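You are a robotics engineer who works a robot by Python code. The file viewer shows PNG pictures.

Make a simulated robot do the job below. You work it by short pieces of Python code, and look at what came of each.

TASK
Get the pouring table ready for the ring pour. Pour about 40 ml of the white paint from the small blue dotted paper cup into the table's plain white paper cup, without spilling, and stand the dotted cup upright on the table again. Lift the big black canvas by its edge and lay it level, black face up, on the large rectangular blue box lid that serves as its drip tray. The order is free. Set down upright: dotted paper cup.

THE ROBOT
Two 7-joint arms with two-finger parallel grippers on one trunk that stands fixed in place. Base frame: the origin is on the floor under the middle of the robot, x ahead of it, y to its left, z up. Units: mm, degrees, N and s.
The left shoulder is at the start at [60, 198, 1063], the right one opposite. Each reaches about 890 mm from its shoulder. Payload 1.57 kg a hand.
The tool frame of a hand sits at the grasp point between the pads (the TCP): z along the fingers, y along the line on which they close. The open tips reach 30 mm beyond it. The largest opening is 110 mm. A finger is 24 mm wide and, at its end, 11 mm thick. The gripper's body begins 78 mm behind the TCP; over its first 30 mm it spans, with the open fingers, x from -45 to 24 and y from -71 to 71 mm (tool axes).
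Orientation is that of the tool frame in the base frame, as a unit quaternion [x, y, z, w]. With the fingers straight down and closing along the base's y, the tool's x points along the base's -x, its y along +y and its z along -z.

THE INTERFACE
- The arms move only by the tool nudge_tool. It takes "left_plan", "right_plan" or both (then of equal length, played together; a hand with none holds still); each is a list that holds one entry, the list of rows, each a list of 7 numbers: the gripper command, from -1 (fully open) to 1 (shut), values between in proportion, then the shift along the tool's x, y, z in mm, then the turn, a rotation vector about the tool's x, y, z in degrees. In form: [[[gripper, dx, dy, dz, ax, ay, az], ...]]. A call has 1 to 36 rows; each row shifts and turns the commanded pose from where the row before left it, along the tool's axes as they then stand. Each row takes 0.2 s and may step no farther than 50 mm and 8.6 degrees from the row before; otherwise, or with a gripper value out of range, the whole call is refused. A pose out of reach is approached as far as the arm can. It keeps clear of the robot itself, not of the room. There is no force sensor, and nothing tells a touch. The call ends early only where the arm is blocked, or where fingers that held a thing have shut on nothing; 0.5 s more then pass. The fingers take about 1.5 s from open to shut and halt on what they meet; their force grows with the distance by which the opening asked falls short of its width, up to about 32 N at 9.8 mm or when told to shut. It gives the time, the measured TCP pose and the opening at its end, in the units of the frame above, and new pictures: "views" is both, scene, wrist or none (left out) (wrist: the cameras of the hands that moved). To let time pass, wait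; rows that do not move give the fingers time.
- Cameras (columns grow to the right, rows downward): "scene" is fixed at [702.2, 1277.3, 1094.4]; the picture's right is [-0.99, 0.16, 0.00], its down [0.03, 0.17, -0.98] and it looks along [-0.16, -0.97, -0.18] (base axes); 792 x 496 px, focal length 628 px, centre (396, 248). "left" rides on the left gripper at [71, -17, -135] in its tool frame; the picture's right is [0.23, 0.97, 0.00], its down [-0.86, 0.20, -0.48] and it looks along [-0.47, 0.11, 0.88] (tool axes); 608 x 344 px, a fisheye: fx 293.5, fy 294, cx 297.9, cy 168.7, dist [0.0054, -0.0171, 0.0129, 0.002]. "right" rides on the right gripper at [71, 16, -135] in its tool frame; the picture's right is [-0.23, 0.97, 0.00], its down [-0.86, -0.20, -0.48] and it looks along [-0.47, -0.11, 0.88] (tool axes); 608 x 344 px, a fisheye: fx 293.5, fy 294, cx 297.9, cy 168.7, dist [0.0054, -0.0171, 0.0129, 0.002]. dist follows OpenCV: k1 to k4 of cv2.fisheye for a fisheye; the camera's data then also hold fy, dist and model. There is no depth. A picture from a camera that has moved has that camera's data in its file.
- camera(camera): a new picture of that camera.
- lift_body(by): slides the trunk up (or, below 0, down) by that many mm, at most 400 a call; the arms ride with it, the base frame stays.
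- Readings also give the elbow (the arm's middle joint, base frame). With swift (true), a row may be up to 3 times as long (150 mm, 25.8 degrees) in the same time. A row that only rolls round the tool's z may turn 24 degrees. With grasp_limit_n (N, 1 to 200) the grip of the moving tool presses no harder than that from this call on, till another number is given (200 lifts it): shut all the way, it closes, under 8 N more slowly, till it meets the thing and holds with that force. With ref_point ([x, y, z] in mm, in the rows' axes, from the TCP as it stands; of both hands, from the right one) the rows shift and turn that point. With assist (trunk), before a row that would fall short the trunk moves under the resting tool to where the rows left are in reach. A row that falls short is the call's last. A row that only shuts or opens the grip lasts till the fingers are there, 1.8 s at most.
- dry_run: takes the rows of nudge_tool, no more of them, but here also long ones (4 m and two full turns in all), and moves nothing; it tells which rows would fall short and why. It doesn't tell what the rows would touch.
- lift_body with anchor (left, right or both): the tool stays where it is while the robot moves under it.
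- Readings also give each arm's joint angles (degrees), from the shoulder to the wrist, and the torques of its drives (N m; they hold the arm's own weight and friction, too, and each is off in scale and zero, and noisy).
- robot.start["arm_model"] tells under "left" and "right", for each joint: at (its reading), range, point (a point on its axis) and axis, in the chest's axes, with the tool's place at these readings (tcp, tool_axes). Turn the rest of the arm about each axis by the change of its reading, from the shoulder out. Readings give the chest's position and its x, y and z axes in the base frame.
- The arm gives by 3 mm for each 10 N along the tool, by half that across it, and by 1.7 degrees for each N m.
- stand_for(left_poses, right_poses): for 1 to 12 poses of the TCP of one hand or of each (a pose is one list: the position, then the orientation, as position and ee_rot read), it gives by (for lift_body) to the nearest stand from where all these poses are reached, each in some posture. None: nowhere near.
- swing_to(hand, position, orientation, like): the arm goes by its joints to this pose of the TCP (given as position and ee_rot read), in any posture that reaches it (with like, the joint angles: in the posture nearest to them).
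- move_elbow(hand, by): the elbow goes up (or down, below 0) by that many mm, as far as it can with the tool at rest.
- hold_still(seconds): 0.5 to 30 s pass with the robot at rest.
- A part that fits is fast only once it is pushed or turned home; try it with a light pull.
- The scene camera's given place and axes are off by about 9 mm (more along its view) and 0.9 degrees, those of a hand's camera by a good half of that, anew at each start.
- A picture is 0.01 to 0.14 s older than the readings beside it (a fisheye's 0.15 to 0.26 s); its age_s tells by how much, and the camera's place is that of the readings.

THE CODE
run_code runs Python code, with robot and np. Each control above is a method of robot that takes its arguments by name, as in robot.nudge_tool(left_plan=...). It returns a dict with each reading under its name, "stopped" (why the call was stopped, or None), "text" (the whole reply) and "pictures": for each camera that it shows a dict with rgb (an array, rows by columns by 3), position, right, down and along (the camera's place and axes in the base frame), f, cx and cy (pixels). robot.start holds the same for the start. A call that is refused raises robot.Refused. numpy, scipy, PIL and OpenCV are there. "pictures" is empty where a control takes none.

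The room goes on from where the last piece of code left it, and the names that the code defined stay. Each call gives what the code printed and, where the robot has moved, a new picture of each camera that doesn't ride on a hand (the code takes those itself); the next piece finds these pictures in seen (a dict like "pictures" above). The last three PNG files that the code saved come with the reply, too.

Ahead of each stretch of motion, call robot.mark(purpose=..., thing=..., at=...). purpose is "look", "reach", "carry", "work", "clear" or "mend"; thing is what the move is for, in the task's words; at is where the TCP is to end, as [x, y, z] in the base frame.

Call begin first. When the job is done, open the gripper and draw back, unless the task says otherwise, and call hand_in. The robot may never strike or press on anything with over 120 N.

Request:
begin()

```text
The code runs in /workdir/runs/start0.
time: 0.0
left_position: [186.6, 578.9, 1053.8]
left_ee_rot: [0.0, 1.0, -0.001, 0.001]
left_width: 109.8
left_joint angles: [76.1, -12.7, 8.7, 101.5, -6.0, 72.6, -66.5]
left_joint torques: [-0.54, -10.0, 1.44, -7.37, -0.12, 0.07, 0.0]
left_elbow: [57.9, 273.0, 1363.7]
right_position: [388.9, 41.4, 1100.0]
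right_ee_rot: [0.0, 1.0, 0.0, -0.001]
right_width: 110.0
right_joint angles: [-55.5, 19.7, -13.9, 93.8, -10.3, 80.8, 44.7]
right_joint torques: [-1.22, -9.14, 1.43, -5.96, -0.06, 0.14, 0.04]
right_elbow: [146.4, -194.1, 1362.2]
trunk travel left (down, up): [-511.0, 79.0]
chest position: [-0.1, 0.6, 1061.4]
chest axes: [[1.0, 0.0004, -0.0007], [-0.0004, 1.0, -0.0012], [0.0007, 0.0012, 1.0]]
at 0 s; pictures: scene
```

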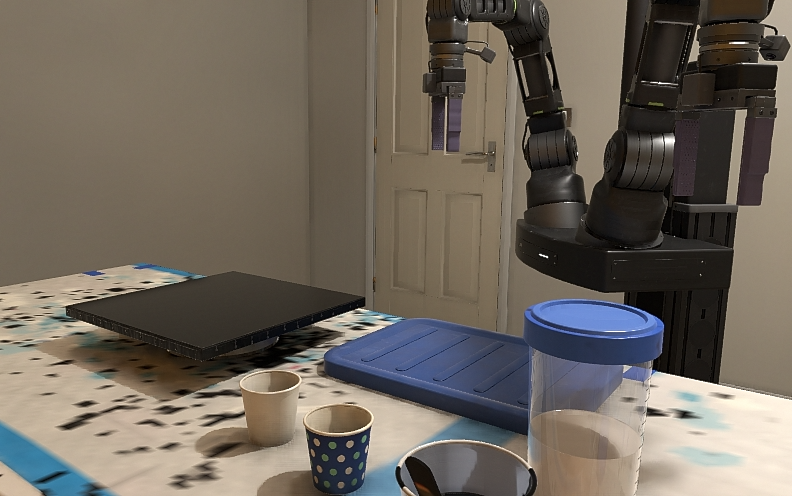

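```python
from PIL import Image
import pprint
P={}
for c in ['scene','left','right']:
    r=robot.camera(camera=c)
    p=r['pictures'][c]; P[c]=p
    print(c,{k:v for k,v in p.items() if k!='rgb'})
    im=Image.fromarray(p['rgb']); im=im.resize((im.width*2,im.height*2),Image.LANCZOS); im.save(c+'.png')
pprint.pprint({k:v for k,v in robot.start.items() if k!='pictures'})
```

```text
scene {'position': array([ 702.2, 1277.3, 1094.4]), 'right': array([-0.9863,  0.1647,  0.    ]), 'down': array([ 0.0289,  0.1732, -0.9845]), 'along': array([-0.1621, -0.971 , -0.1756]), 'f': 628.3, 'cx': 396.0, 'cy': 248.0, 'age_s': 0.036}
left {'position': array([ 113.5,  562.9, 1189.5]), 'right': array([-0.2277,  0.9738, -0.0011]), 'down': array([0.8556, 0.2006, 0.4772]), 'along': array([ 0.465 ,  0.1077, -0.8787]), 'f': 293.5, 'cx': 297.9, 'cy': 168.7, 'fy': 294.0, 'dist': array([ 0.0054, -0.0171,  0.0129,  0.002 ]), 'model': 'fisheye', 'age_s': 0.201}
right {'position': array([ 317.1,   58.3, 1234.5]), 'right': array([ 0.2261,  0.9741, -0.0018]), 'down': array([ 0.8554, -0.1976,  0.4787]), 'along': array([ 0.466 , -0.1098, -0.878 ]), 'f': 293.5, 'cx': 297.9, 'cy': 168.7, 'fy': 294.0, 'dist': array([ 0.0054, -0.0171,  0.0129,  0.002 ]), 'model': 'fisheye', 'age_s': 0.226}
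{'arm_model': {'left': {'at': [76.11,
                               -12.72,
                               8.69,
                               101.45,
                               -5.96,
                               72.64,
                               -66.46],
                        'axis': [[-0.0006, 0.3418, 0.9398],
                                 [-0.9707, 0.2256, -0.0827],
                                 [0.0535, -0.1325, -0.9898],
                                 [-0.9242, 0.3689, -0.0994],
                                 [-0.3813, -0.8754, 0.2972],
                                 [-0.9168, 0.3993, -0.0002],
                                 [-0.0007, -0.0011, 1.0]],
                        'point': [[59.4, 142.4, -150.1],
                                  [59.3, 197.2, 0.5],
                                  [54.3, 209.4, 92.0],
                                  [56.4, 271.2, 301.6],
                                  [98.1, 376.3, 304.1],
                                  [185.0, 575.7, 236.4],
                                  [185.1, 575.8, 166.4]],
                        'range': [[-129.0, 129.0],
                                  [-84.0, 118.0],
                                  [-147.0, 147.0],
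                                  [2.0, 147.0],
                                  [-164.0, 164.0],
                                  [-81.0, 81.0],
                                  [-172.0, 172.0]],
                        'slides': [False,
                                   False,
                                   False,
                                   False,
                                   False,
                                   False,
                                   False],
                        'tcp': [185.2, 576.0, -6.6],
                        'tool_axes': [[-1.0, 0.0, -0.0007],
                                      [0.0, 1.0, 0.0011],
                                      [0.0007, 0.0011, -1.0]]},
               'right': {'at': [-55.49,
                                19.69,
                                -13.9,
                                93.78,
                                -10.29,
                                80.78,
                                44.68],
                         'axis': [[0.0006, 0.344, -0.939],
                                  [-0.8242, 0.5319, 0.1943],
                                  [0.1902, -0.0633, 0.9797],
                                  [-0.672, 0.7191, 0.1769],
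                                  [0.7016, 0.6946, -0.1587],
                                  [-0.7035, 0.7107, 0.0005],
                                  [0.0007, 0.0014, -1.0]],
                         'point': [[59.4, -144.5, -150.5],
                                   [59.3, -199.7, 0.0],
                                   [76.9, -205.5, 90.6],
                                   [143.7, -194.2, 298.4],
                                   [227.4, -120.4, 316.4],
                                   [387.3, 37.9, 280.3],
                                   [387.3, 38.0, 210.3]],
                         'range': [[-129.0, 129.0],
                                   [-84.0, 118.0],
                                   [-147.0, 147.0],
                                   [2.0, 147.0],
                                   [-164.0, 164.0],
                                   [-81.0, 81.0],
                                   [-172.0, 172.0]],
                         'slides': [False,
                                    False,
                                    False,
                                    False,
                                    False,
                                    False,
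                                    False],
                         'tcp': [387.4, 38.2, 37.3],
                         'tool_axes': [[-1.0, -0.0005, -0.0007],
                                       [-0.0005, 1.0, 0.0014],
                                       [0.0007, 0.0014, -1.0]]}},
 'chest axes': [[1.0, 0.0004, -0.0007],
                [-0.0004, 1.0, -0.0012],
                [0.0007, 0.0012, 1.0]],
 'chest position': [-0.1, 0.6, 1061.4],
 'left_ee_rot': [0.0, 1.0, -0.001, 0.001],
 'left_elbow': [57.9, 273.0, 1363.7],
 'left_joint angles': [76.1, -12.7, 8.7, 101.5, -6.0, 72.6, -66.5],
 'left_joint torques': [-0.54, -10.0, 1.44, -7.37, -0.12, 0.07, 0.0],
 'left_position': [186.6, 578.9, 1053.8],
 'left_width': 109.8,
 'right_ee_rot': [0.0, 1.0, 0.0, -0.001],
 'right_elbow': [146.4, -194.1, 1362.2],
 'right_joint angles': [-55.5, 19.7, -13.9, 93.8, -10.3, 80.8, 44.7],
 'right_joint torques': [-1.22, -9.14, 1.43, -5.96, -0.06, 0.14, 0.04],
 'right_position': [388.9, 41.4, 1100.0],
 'right_width': 110.0,
 'stopped': None,
 'text': 'time: 0.0\n'
         'left_position: [186.6, 578.9, 1053.8]\n'
         'left_ee_rot: [0.0, 1.0, -0.001, 0.001]\n'
         'left_width: 109.8\n'
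         'left_joint angles: [76.1, -12.7, 8.7, 101.5, -6.0, 72.6, -66.5]\n'
         'left_joint torques: [-0.54, -10.0, 1.44, -7.37, -0.12, 0.07, 0.0]\n'
         'left_elbow: [57.9, 273.0, 1363.7]\n'
         'right_position: [388.9, 41.4, 1100.0]\n'
         'right_ee_rot: [0.0, 1.0, 0.0, -0.001]\n'
         'right_width: 110.0\n'
         'right_joint angles: [-55.5, 19.7, -13.9, 93.8, -10.3, 80.8, 44.7]\n'
         'right_joint torques: [-1.22, -9.14, 1.43, -5.96, -0.06, 0.14, 0.04]\n'
         'right_elbow: [146.4, -194.1, 1362.2]\n'
         'trunk travel left (down, up): [-511.0, 79.0]\n'
         'chest position: [-0.1, 0.6, 1061.4]\n'
         'chest axes: [[1.0, 0.0004, -0.0007], [-0.0004, 1.0, -0.0012], '
         '[0.0007, 0.0012, 1.0]]',
 'time': 0.0,
 'trunk travel left (down, up)': [-511.0, 79.0]}
at 0 s; pictures: scene.png, left.png, right.png
```

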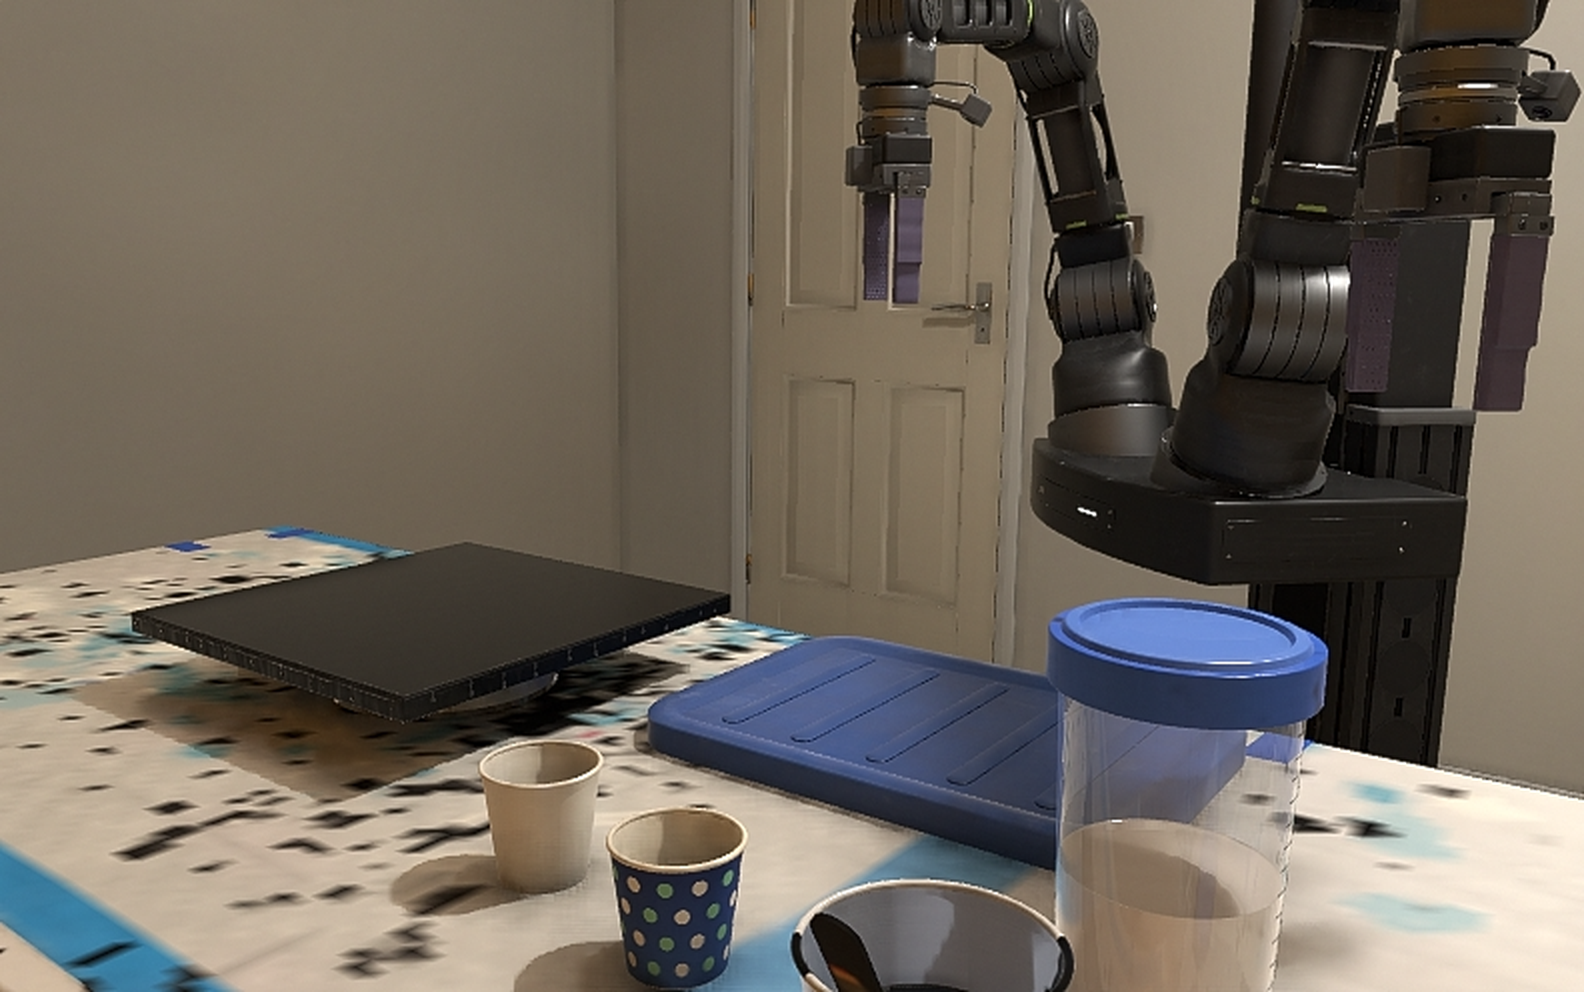

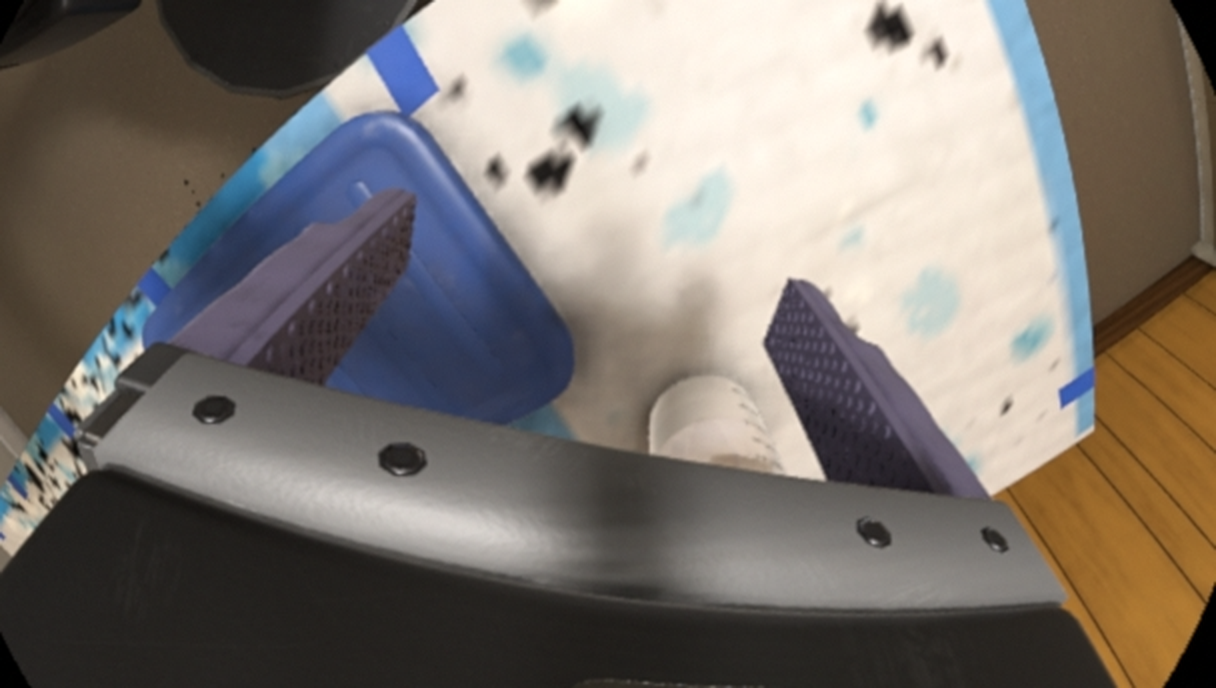

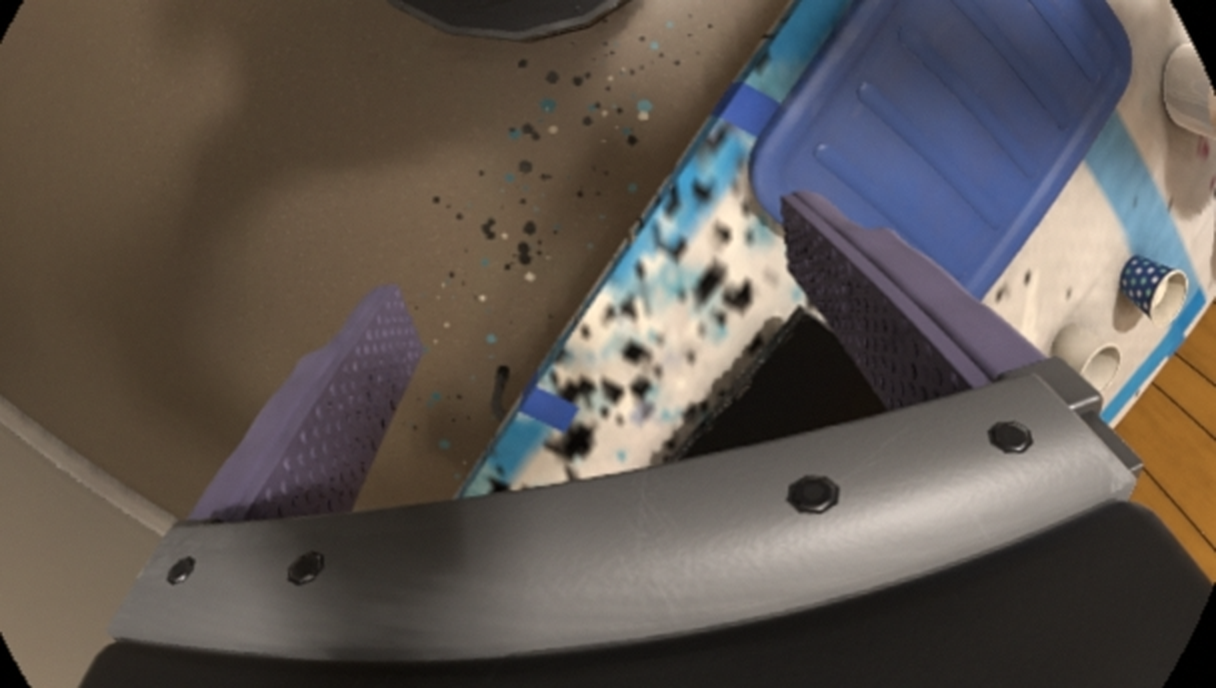

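```python
import cv2
from scipy.spatial.transform import Rotation as Rot
from scipy.optimize import least_squares
np.set_printoptions(precision=2,suppress=True)
def camR(p): return np.stack([p['right'],p['down'],p['along']],1)
def ray(p,u,v):
    if p.get('model')=='fisheye':
        K=np.array([[p['f'],0,p['cx']],[0,p['fy'],p['cy']],[0,0,1]])
        x=(u-p['cx'])/p['f']; y=(v-p['cy'])/p['fy']; rd=np.hypot(x,y); th=rd; k=p['dist']
        for i in range(20):
            th=th-(th*(1+k[0]*th**2+k[1]*th**4+k[2]*th**6+k[3]*th**8)-rd)/(1+3*k[0]*th**2+5*k[1]*th**4+7*k[2]*th**6+9*k[3]*th**8)
        d=np.array([np.sin(th)*x/max(rd,1e-9),np.sin(th)*y/max(rd,1e-9),np.cos(th)])
    else:
        d=np.array([(u-p['cx'])/p['f'],(v-p['cy'])/p['f'],1.])
    d=camR(p)@d
    return np.array(p['position'],float),d/np.linalg.norm(d)
def proj(p,X):
    X=np.atleast_2d(X); c=(X-p['position'])@camR(p)
    if p.get('model')=='fisheye':
        r=np.hypot(c[:,0],c[:,1]); th=np.arctan2(r,c[:,2]);k=p['dist']
        rd=th*(1+k[0]*th**2+k[1]*th**4+k[2]*th**6+k[3]*th**8)
        return np.stack([p['cx']+p['f']*rd*c[:,0]/r,p['cy']+p['fy']*rd*c[:,1]/r],1)
    return np.stack([p['cx']+p['f']*c[:,0]/c[:,2],p['cy']+p['f']*c[:,1]/c[:,2]],1)
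def tri(obs):
    A=np.zeros((3,3));b=np.zeros(3);rs=[]
    for p,u,v in obs:
        o,d=ray(p,u,v);M=np.eye(3)-np.outer(d,d);A+=M;b+=M@o;rs.append((o,d))
    X=np.linalg.solve(A,b)
    return X,[round(float(np.linalg.norm(np.cross(X-o,d))),1) for o,d in rs]
def onz(p,u,v,z):
    o,d=ray(p,u,v);return o+d*(z-o[2])/d[2]
def crop(p,x0,y0,x1,y1,s,name,gamma=1.0,grid=10,pts=None):
    a=p['rgb'][y0:y1,x0:x1]
    a=(255*(a/255.)**gamma).astype(np.uint8)
    a=cv2.resize(a,None,fx=s,fy=s,interpolation=cv2.INTER_CUBIC)
    if grid:
        for x in range((x0//grid+1)*grid,x1,grid):
            X=int((x-x0+.5)*s); cv2.line(a,(X,0),(X,6),(255,255,0),1)
            if x%(2*grid)==0: cv2.putText(a,str(x),(X-12,18),0,0.4,(255,255,0),1)
        for y in range((y0//grid+1)*grid,y1,grid):
            Y=int((y-y0+.5)*s); cv2.line(a,(0,Y),(6,Y),(255,255,0),1)
            if y%(2*grid)==0: cv2.putText(a,str(y),(8,Y+4),0,0.4,(255,255,0),1)
    if pts is not None:
        for u,v in pts:
            cv2.circle(a,(int(round((u-x0+.5)*s)),int(round((v-y0+.5)*s))),1,(255,0,0),-1)
    Image.fromarray(a).save(name)
P0=dict(P)
crop(P['scene'],50,250,390,400,4,'a.png',0.6)
crop(P['scene'],220,350,400,496,7,'b.png')
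crop(P['right'],360,0,608,240,5,'c.png',0.8)
```

```text
at 0 s; pictures: a.png, b.png, c.png
```

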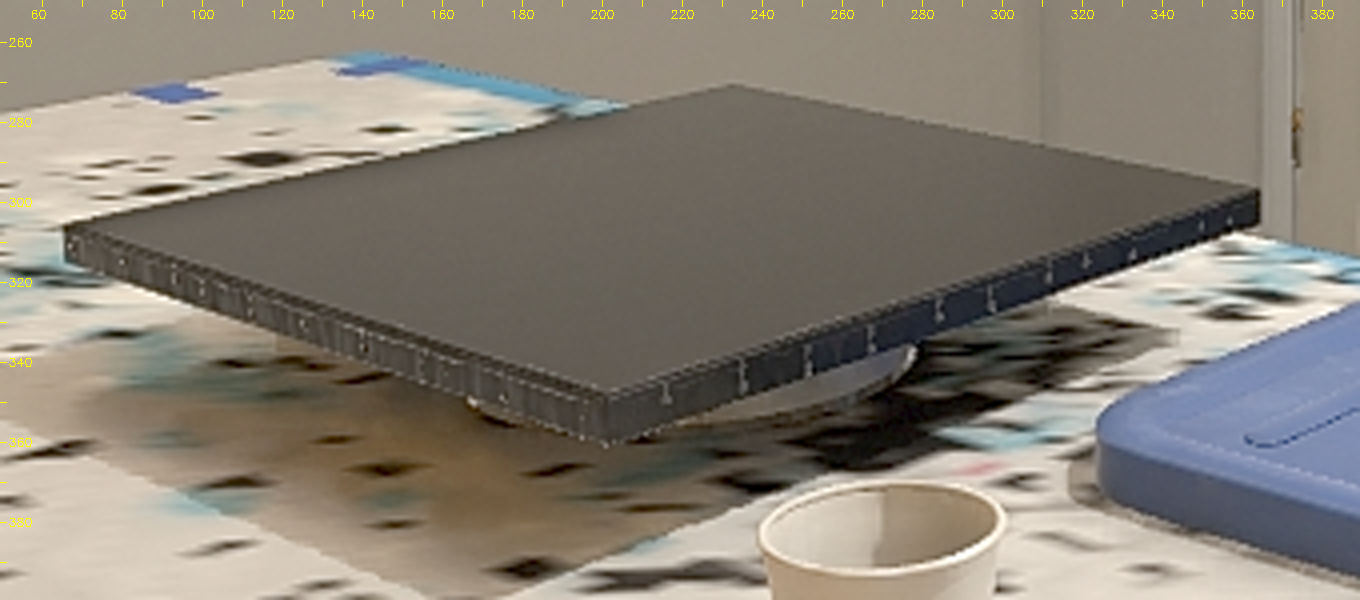

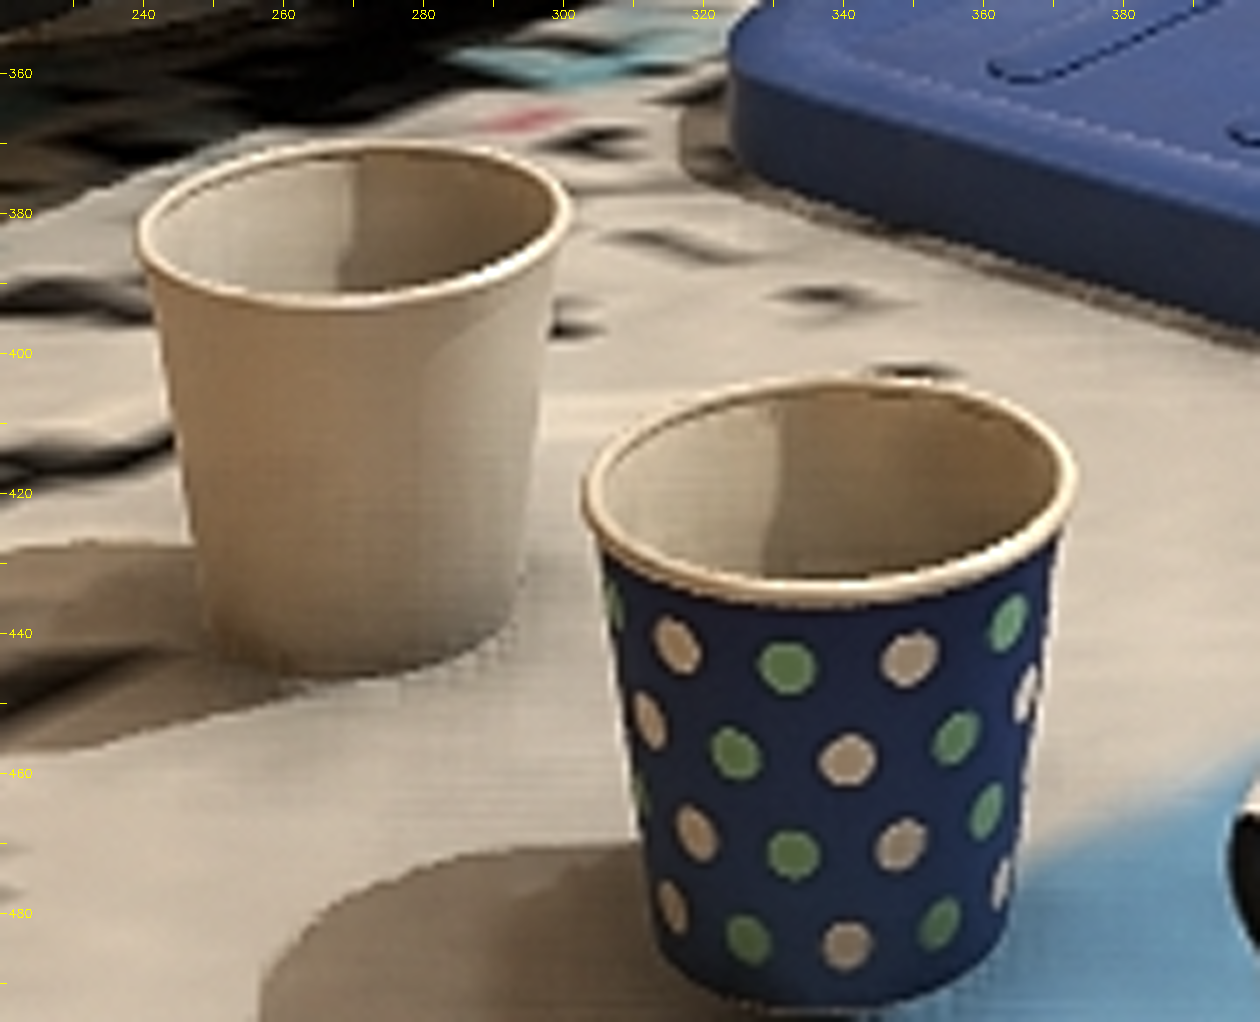

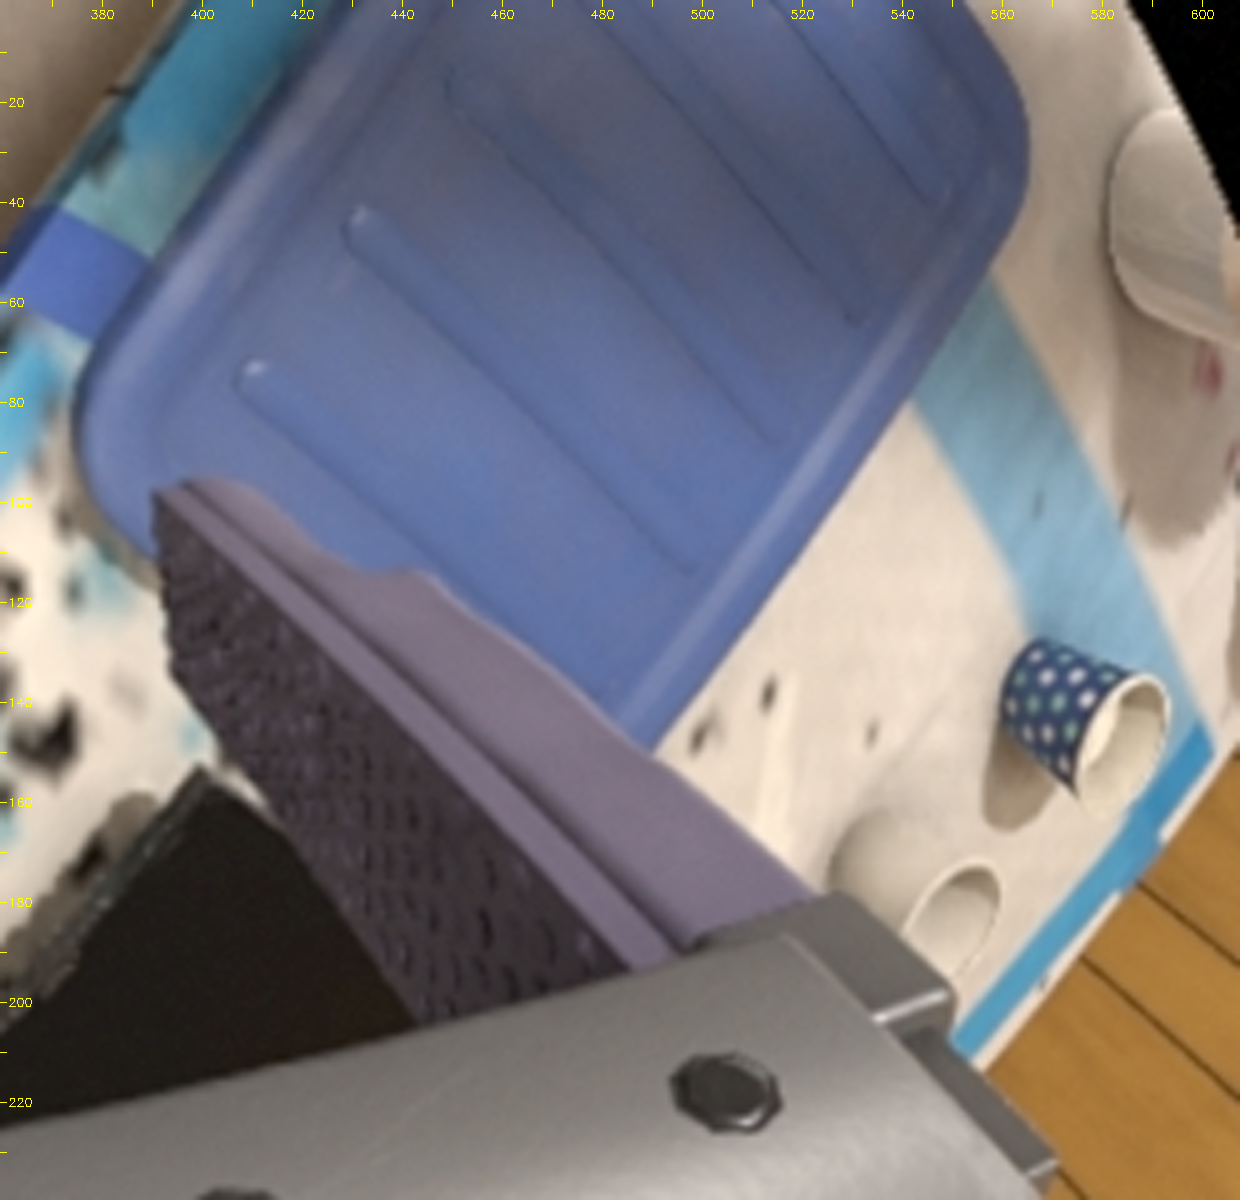

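```python
S,L,R=P0['scene'],P0['left'],P0['right']
print('dot rim',tri([(S,338,419.5),(R,584,149)]))
print('white rim',tri([(S,270,381.5),(R,549.5,185)]))
print('canvas corner',tri([(S,364.5,296.5),(R,402,156)]))
print('spot',tri([(S,349.5,402.7),(R,534,146)]))
print('spot',tri([(S,337,391.7),(R,513.3,138)]))
print('spot',tri([(S,315,384),(R,499.5,147)]))
crop(S,310,300,792,496,3,'a.png',0.7)
crop(L,60,0,420,240,4,'b.png',0.8)
```

```text
dot rim (array([654.35, 678.39, 807.13]), [8.2, 8.2])
white rim (array([726.93, 568.02, 807.67]), [7.4, 7.4])
canvas corner (array([569.81, 181.59, 805.1 ]), [7.9, 7.9])
spot (array([634.54, 530.3 , 761.13]), [2.8, 2.8])
spot (array([630.54, 474.69, 745.72]), [19.9, 19.9])
spot (array([654.4 , 440.26, 741.31]), [25.2, 25.2])
at 0 s; pictures: a.png, b.png
```

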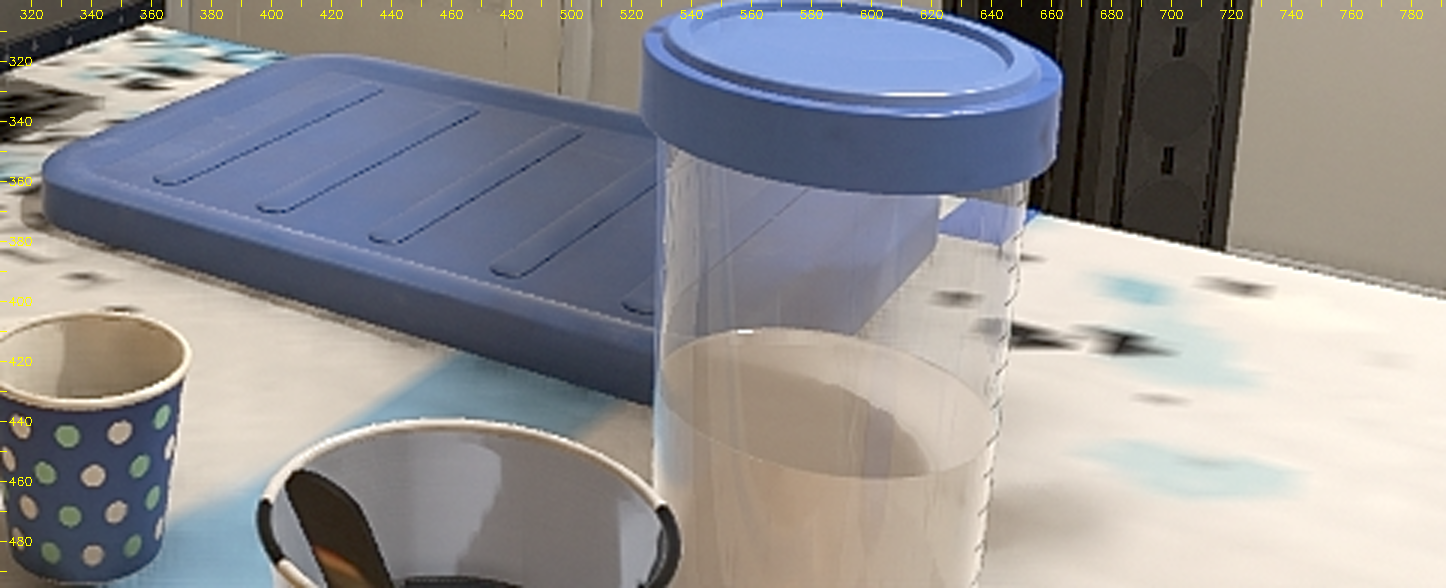

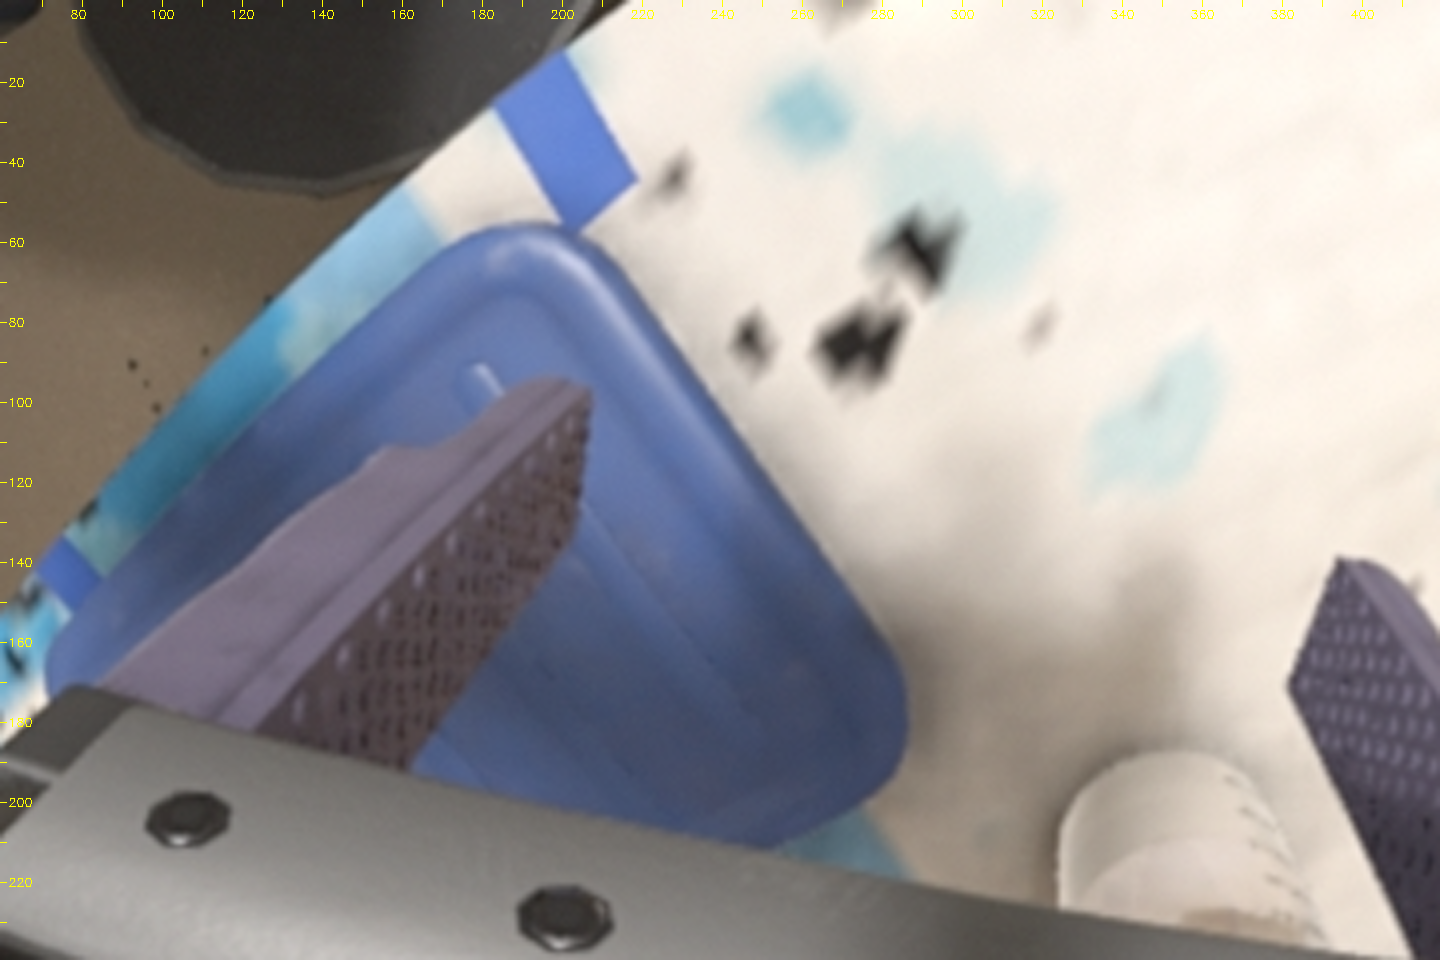

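```python
def pose(r,h): return np.array(r[h+'_position'],float),Rot.from_quat(r[h+'_ee_rot'])
st=robot.start
def tips(r,h):
    p,q=pose(r,h);w=r[h+'_width']/2
    return np.array([p+q.apply([x,s*(w+t),30]) for s in(-1,1) for t in (0,11) for x in(-12,12)])
crop(S,410,60,490,170,8,'a.png',0.6,pts=proj(S,tips(st,'right')))
crop(S,660,90,792,220,7,'b.png',0.6,pts=proj(S,tips(st,'left')))
crop(L,100,60,500,260,3,'c.png',0.7,pts=proj(L,tips(st,'left')))
print(proj(S,tips(st,'right')),proj(S,tips(st,'left')),proj(L,tips(st,'left')),proj(R,tips(st,'right')))
```

```text
[[436.69 147.86]
 [447.92 147.8 ]
 [435.5  147.76]
 [446.64 147.71]
 [449.8  148.92]
 [461.98 148.86]
 [451.24 149.04]
 [463.53 148.97]] [[679.56 190.41]
 [696.16 190.2 ]
 [674.58 189.7 ]
 [690.99 189.49]
 [737.4  198.69]
 [756.13 198.39]
 [744.15 199.65]
 [763.13 199.35]] [[208.22 146.75]
 [212.21 111.37]
 [192.12 143.47]
 [195.24 108.19]
 [372.   180.57]
 [384.39 148.94]
 [386.52 183.61]
 [399.37 152.67]] [[221.74 179.33]
 [209.21 147.49]
 [207.17 182.37]
 [194.18 151.24]
 [387.12 145.45]
 [383.14 109.74]
 [403.37 142.19]
 [400.29 106.57]]
at 0 s; pictures: a.png, b.png, c.png
```

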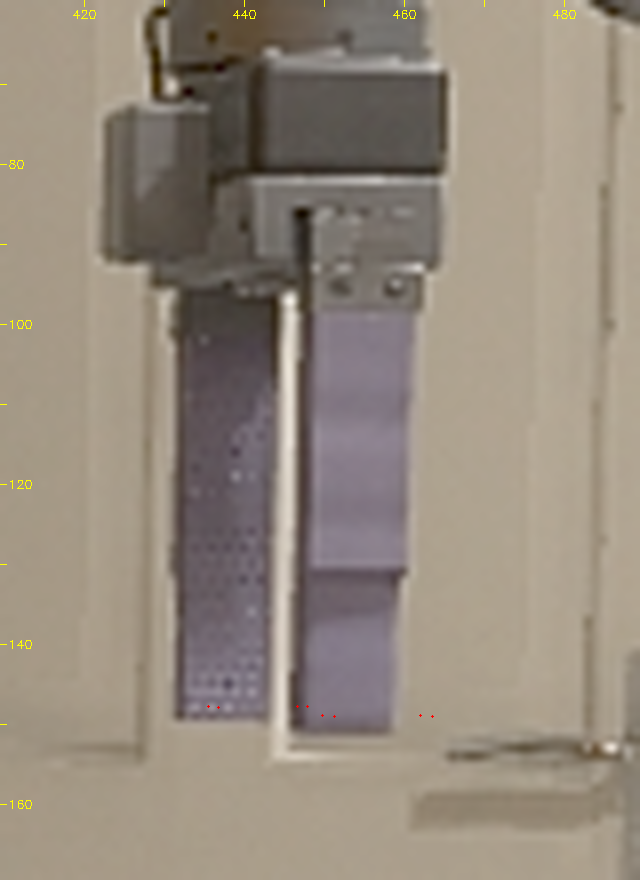

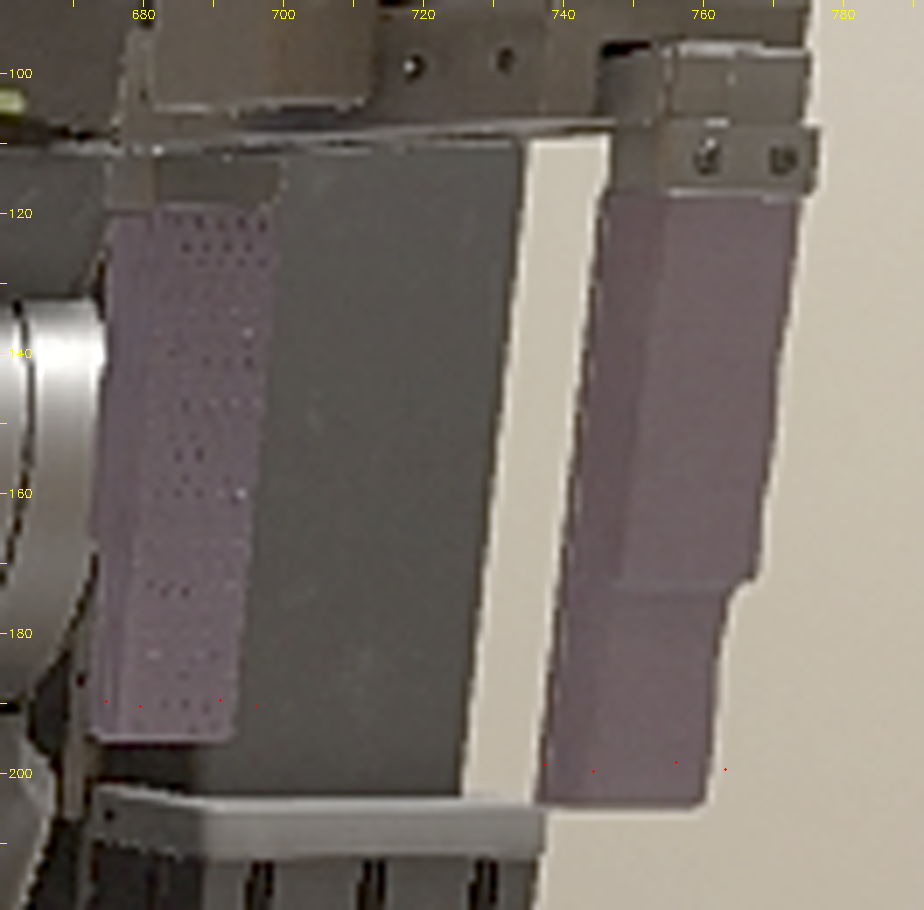

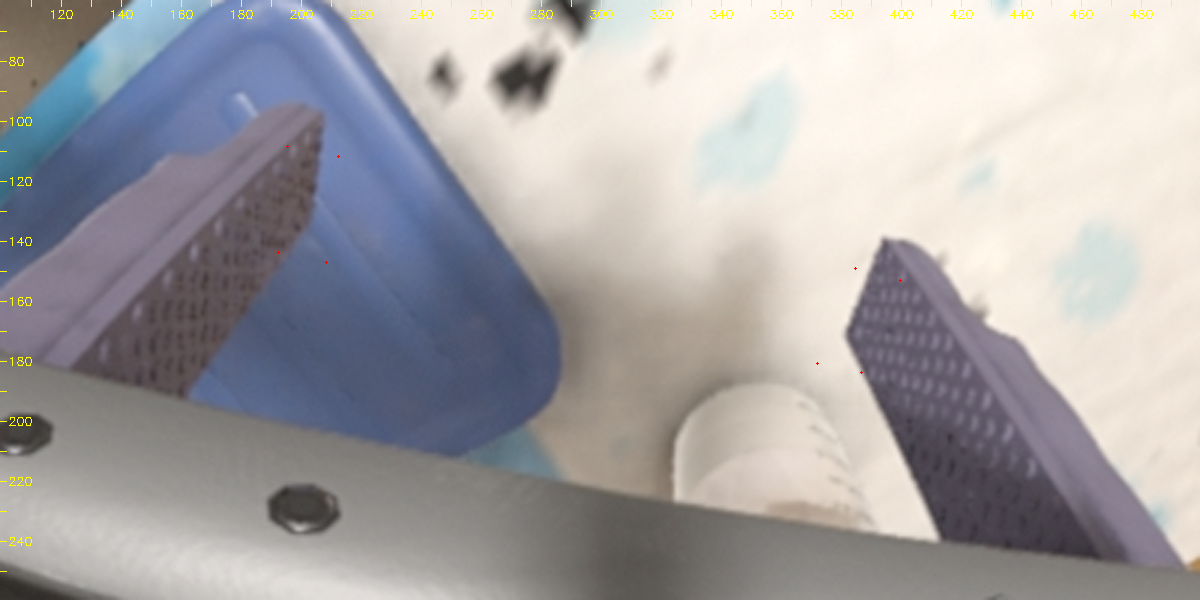

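```python
def adj(p,d):
    q=dict(p);Rm=camR(p)
    q['position']=p['position']+Rm@d[:3]
    R2=Rm@Rot.from_rotvec(np.radians(d[3:6])).as_matrix()
    q['right'],q['down'],q['along']=R2.T
    return q
S['cam']='scene';L['cam']='left';R['cam']='right'
# tracks: (name, level key, obs, sigma)
tracks=[
('cy1','T',[(L,261.5,28.5),(S,688,396)],1.2),
('b1','T',[(L,290,62),(S,684,414)],1),
('b2','T',[(L,274,86),(S,650,411.5)],1.5),
('b3','T',[(L,247,85),(S,628,399)],1),
('b4','T',[(L,319.5,81),(S,696,432.5)],.7),
('b5','T',[(L,348,99),(S,710,454)],1),
('tape1','T',[(L,75.5,133),(R,371.5,41)],1),
('s1','T',[(S,349.5,402.7),(R,513.3,138)],.7),
('s2','T',[(S,337,391.7),(R,499.5,147)],.7),
('dot',None,[(S,338,419.5),(R,584,149)],1),
('white',None,[(S,270,381.5),(R,549.5,185)],1),
('cc',None,[(S,364.5,296.5),(R,402,156)],1),
('r1a','Rb',[(S,432,329),(R,410.5,75)],1.5),
('r2a','Rb',[(S,465,336),(R,432,44.5)],1.5),
('r3a','Rb',[(S,500,343),(R,452,16)],1.5),
('r2b','Rb',[(S,400,368),(R,499,111)],1.5),
('r3b','Rb',[(S,438,378.5),(R,516,85)],1.5),
('r4b','Rb',[(S,478,390),(R,533,61)],1.5),
]
pl,ql=pose(st,'left');pr,qr=pose(st,'right')
# finger obs: (pic, tcp pos, rot, width, sx, sy, u, v)
fobs=[(L,pl,ql,110,1,-1,207.5,96),(L,pl,ql,110,-1,-1,203.5,133),(L,pl,ql,110,1,1,394.5,139),(L,pl,ql,110,-1,1,381.5,171),
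(R,pr,qr,110,1,1,390.5,97.5),(R,pr,qr,110,-1,1,394,134),(R,pr,qr,110,1,-1,198,142.5),(R,pr,qr,110,-1,-1,211,175),
(S,pl,ql,110,-1,-1,676.5,195.3),(S,pl,ql,110,1,-1,693,195.2),(S,pl,ql,110,-1,1,736.3,204.5),
(S,pr,qr,110,-1,-1,432.2,149.4),(S,pr,qr,110,1,-1,443.2,149.4),(S,pr,qr,110,-1,1,445.8,150.8)]
def BA(verbose=True):
    levels=sorted({t[1] for t in tracks if t[1]})
    X0=[tri(t[2])[0] for t in tracks]
    lv0=[np.mean([x[2] for x,t in zip(X0,tracks) if t[1]==l]) for l in levels]
    x0=np.concatenate([np.zeros(21),lv0,np.ravel(X0)])
    ix={'scene':0,'left':6,'right':12}
    pri=np.array([6,6,12,.55,.55,.55]+[3.3,3.3,6,.3,.3,.3]*2+[3,3,2])
    def f(x):
        r=[x[:21]/pri];lv=dict(zip(levels,x[21:21+len(levels)]));X=x[21+len(levels):].reshape(-1,3)
        cache={}
        def A(p):
            if id(p) not in cache: cache[id(p)]=adj(p,x[ix[p['cam']]:ix[p['cam']]+6])
            return cache[id(p)]
        for t,Y in zip(tracks,X):
            for p,u,v in t[2]: r.append((proj(A(p),Y)[0]-[u,v])/t[3])
            if t[1]: r.append([(Y[2]-lv[t[1]])/.3])
        for p,tp,tq,w,sx,sy,u,v in fobs:
            Y=tp+tq.apply([12*sx+x[18],sy*(w/2+x[19]),30+x[20]])
            r.append((proj(A(p),Y)[0]-[u,v])/(.6 if p['cam']=='scene' else 1.2))
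        return np.concatenate(r)
    s=least_squares(f,x0);x=s.x
    sd=np.sqrt(np.diag(np.linalg.inv(s.jac.T@s.jac)))
    global CAL,PT,LV
    CAL={k:x[i:i+6] for k,i in ix.items()};LV=dict(zip(levels,x[21:21+len(levels)]));PT=dict(zip([t[0] for t in tracks],x[21+len(levels):].reshape(-1,3)))
    if verbose:
        print('cost',2*s.cost,len(s.fun)-len(x));print(CAL,x[18:21],LV,sd[:21+len(levels)])
        for t in tracks: print(t[0],PT[t[0]],[tuple(np.round(proj(C(p),PT[t[0]])[0]-[u,v],1).tolist()) for p,u,v in t[2]])
def C(p): return adj(p,CAL[p['cam']])
BA()
Sc=C(S)
z=PT['cc'][2]
cs=[onz(Sc,*uv,z) for uv in [(364.5,296.5),(201.3,347.3),(65.5,306.3),(233,270.3)]]
print(np.array(cs),[np.linalg.norm(cs[i]-cs[i-1]) for i in range(4)])
```

```text
cost 26.6274887363586 59
{'scene': array([ 3.94, -1.24, 11.47,  0.16,  0.54, -0.74]), 'left': array([-1.09,  3.21,  7.46, -0.15,  0.05, -0.04]), 'right': array([ 0.93,  0.47, 10.88, -0.15, -0.15,  0.31])} [ 4.01  1.76 -1.08] {'Rb': np.float64(760.4844510893096), 'T': np.float64(739.943993953821)} [4.15 2.94 2.46 0.12 0.19 0.16 0.88 1.81 2.33 0.23 0.19 0.19 0.93 1.81
 2.32 0.21 0.23 0.17 1.95 0.48 1.71 2.15 2.07]
cy1 [141.38 513.06 739.96] [(-0.2, -0.0), (0.0, 0.4)]
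b1 [182.86 565.33 739.95] [(-0.2, 0.2), (0.2, 0.1)]
b2 [223.72 550.58 739.94] [(0.5, -0.4), (-0.4, -0.3)]
b3 [231.18 508.86 739.94] [(0.2, -0.1), (-0.2, -0.2)]
b4 [201.   615.81 739.94] [(-0.1, 0.1), (0.1, -0.0)]
b5 [218.4  666.54 739.91] [(-0.2, 0.5), (0.4, -0.4)]
tape1 [378.51 167.3  739.96] [(0.3, -0.3), (-0.1, 0.2)]
s1 [615.88 468.03 739.95] [(0.0, 0.0), (-0.0, 0.1)]
s2 [629.7  428.85 739.97] [(-0.0, 0.1), (-0.1, -0.1)]
dot [647.24 660.23 807.54] [(-0.1, -0.0), (0.0, -0.3)]
white [718.11 550.47 808.72] [(0.0, 0.0), (0.0, 0.1)]
cc [559.71 175.93 811.63] [(0.0, 0.0), (-0.0, 0.0)]
r1a [443.06 220.13 760.48] [(0.7, -0.2), (0.0, 0.7)]
r2a [396.25 266.03 760.48] [(0.4, -0.3), (0.0, 0.3)]
r3a [350.3  311.46 760.48] [(-0.3, 0.0), (0.1, -0.3)]
r2b [535.83 404.9  760.51] [(-0.2, 0.6), (-0.4, -0.4)]
r3b [489.1  449.7  760.48] [(0.0, -0.1), (0.0, 0.0)]
r4b [445.01 497.22 760.48] [(0.2, -0.1), (-0.1, 0.3)]
[[ 559.82  175.88  811.63]
 [ 811.82  423.11  811.63]
 [1057.66  183.09  811.63]
 [ 809.26  -77.9   811.63]] [np.float64(355.85121564148096), np.float64(353.0293555231588), np.float64(343.5749011450256), np.float64(360.304523087157)]
at 0 s; pictures: none, as the robot has not moved
```

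```python
def ortho(p,z,xr=(0,1100),yr=(-250,1050),s=1.0,gamma=.7):
    xs=np.arange(xr[1],xr[0],-1/s);ys=np.arange(yr[1],yr[0],-1/s)
    X,Y=np.meshgrid(xs,ys,indexing='ij');Q=np.stack([X.ravel(),Y.ravel(),np.full(X.size,z)],1)
    uv=proj(p,Q).astype(np.float32);bad=((Q-p['position'])@p['along'])<=0;uv[bad]=-10
    uv=uv.reshape(*X.shape,2)
    a=cv2.remap(p['rgb'],uv[...,0],uv[...,1],cv2.INTER_CUBIC);a=(255*(a/255.)**gamma).astype(np.uint8)
    g=100 if s<1.5 else (50 if s<3 else 10)
    o=a.copy()
    for x in range((xr[0]//g+1)*g,xr[1],g):
        r=int((xr[1]-x)*s);cv2.line(o,(0,r),(a.shape[1],r),(0,255,0),1);cv2.putText(a,f'x{x}',(2,r-2),0,.4,(255,0,0));cv2.putText(o,f'x{x}',(2,r-2),0,.4,(255,0,0))
    for y in range((yr[0]//g+1)*g,yr[1],g):
        c=int((yr[1]-y)*s);cv2.line(o,(c,0),(c,a.shape[0]),(0,255,0),1);cv2.putText(a,f'{y}',(c+2,12),0,.4,(255,0,0));cv2.putText(o,f'{y}',(c+2,12),0,.4,(255,0,0))
    return cv2.addWeighted(a,.7,o,.3,0)
Image.fromarray(ortho(Sc,740)).save('a.png')
Image.fromarray(np.concatenate([ortho(C(q),765,(100,750),(50,700),1) for q in (S,R,L)],1)).save('b.png')
Image.fromarray(np.concatenate([ortho(C(q),740,(-300,1100),(-400,1400),.5) for q in (R,L)],1)).save('c.png')
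# canvas square fit
cuv=np.array([(364.5,296.5),(201.3,347.3),(65.5,306.3),(233,270.3),(364.5,305.5),(201.3,360.3),(65.7,315.5)])
def cv_corners(x):
    cx,cy,z,a,l,w,t=x;u=np.array([np.cos(a),np.sin(a),0]);v=np.array([-np.sin(a),np.cos(a),0]);c=np.array([cx,cy,z])
    T=np.array([c-u*l/2+v*w/2,c+u*l/2+v*w/2,c+u*l/2-v*w/2,c-u*l/2-v*w/2]);return np.concatenate([T,T-[0,0,t]])
s=least_squares(lambda x:np.concatenate([(proj(Sc,cv_corners(x)[:7])-cuv).ravel(),proj(C(R),cv_corners(x)[0])[0]-[402,156]]),[810,175,811,.78,355,355,16])
print(s.x,np.degrees(s.x[3]),s.fun);CV=s.x
```

```text
[809.67 177.52 812.05   0.79 355.71 350.78  17.18] 45.001607858818346 [-0.07 -0.22 -0.11  0.72 -0.41 -0.81  0.41  0.35 -0.13  0.03  0.39 -0.06
  0.18  0.01 -0.01  0.27]
at 0 s; pictures: a.png, b.png, c.png
```

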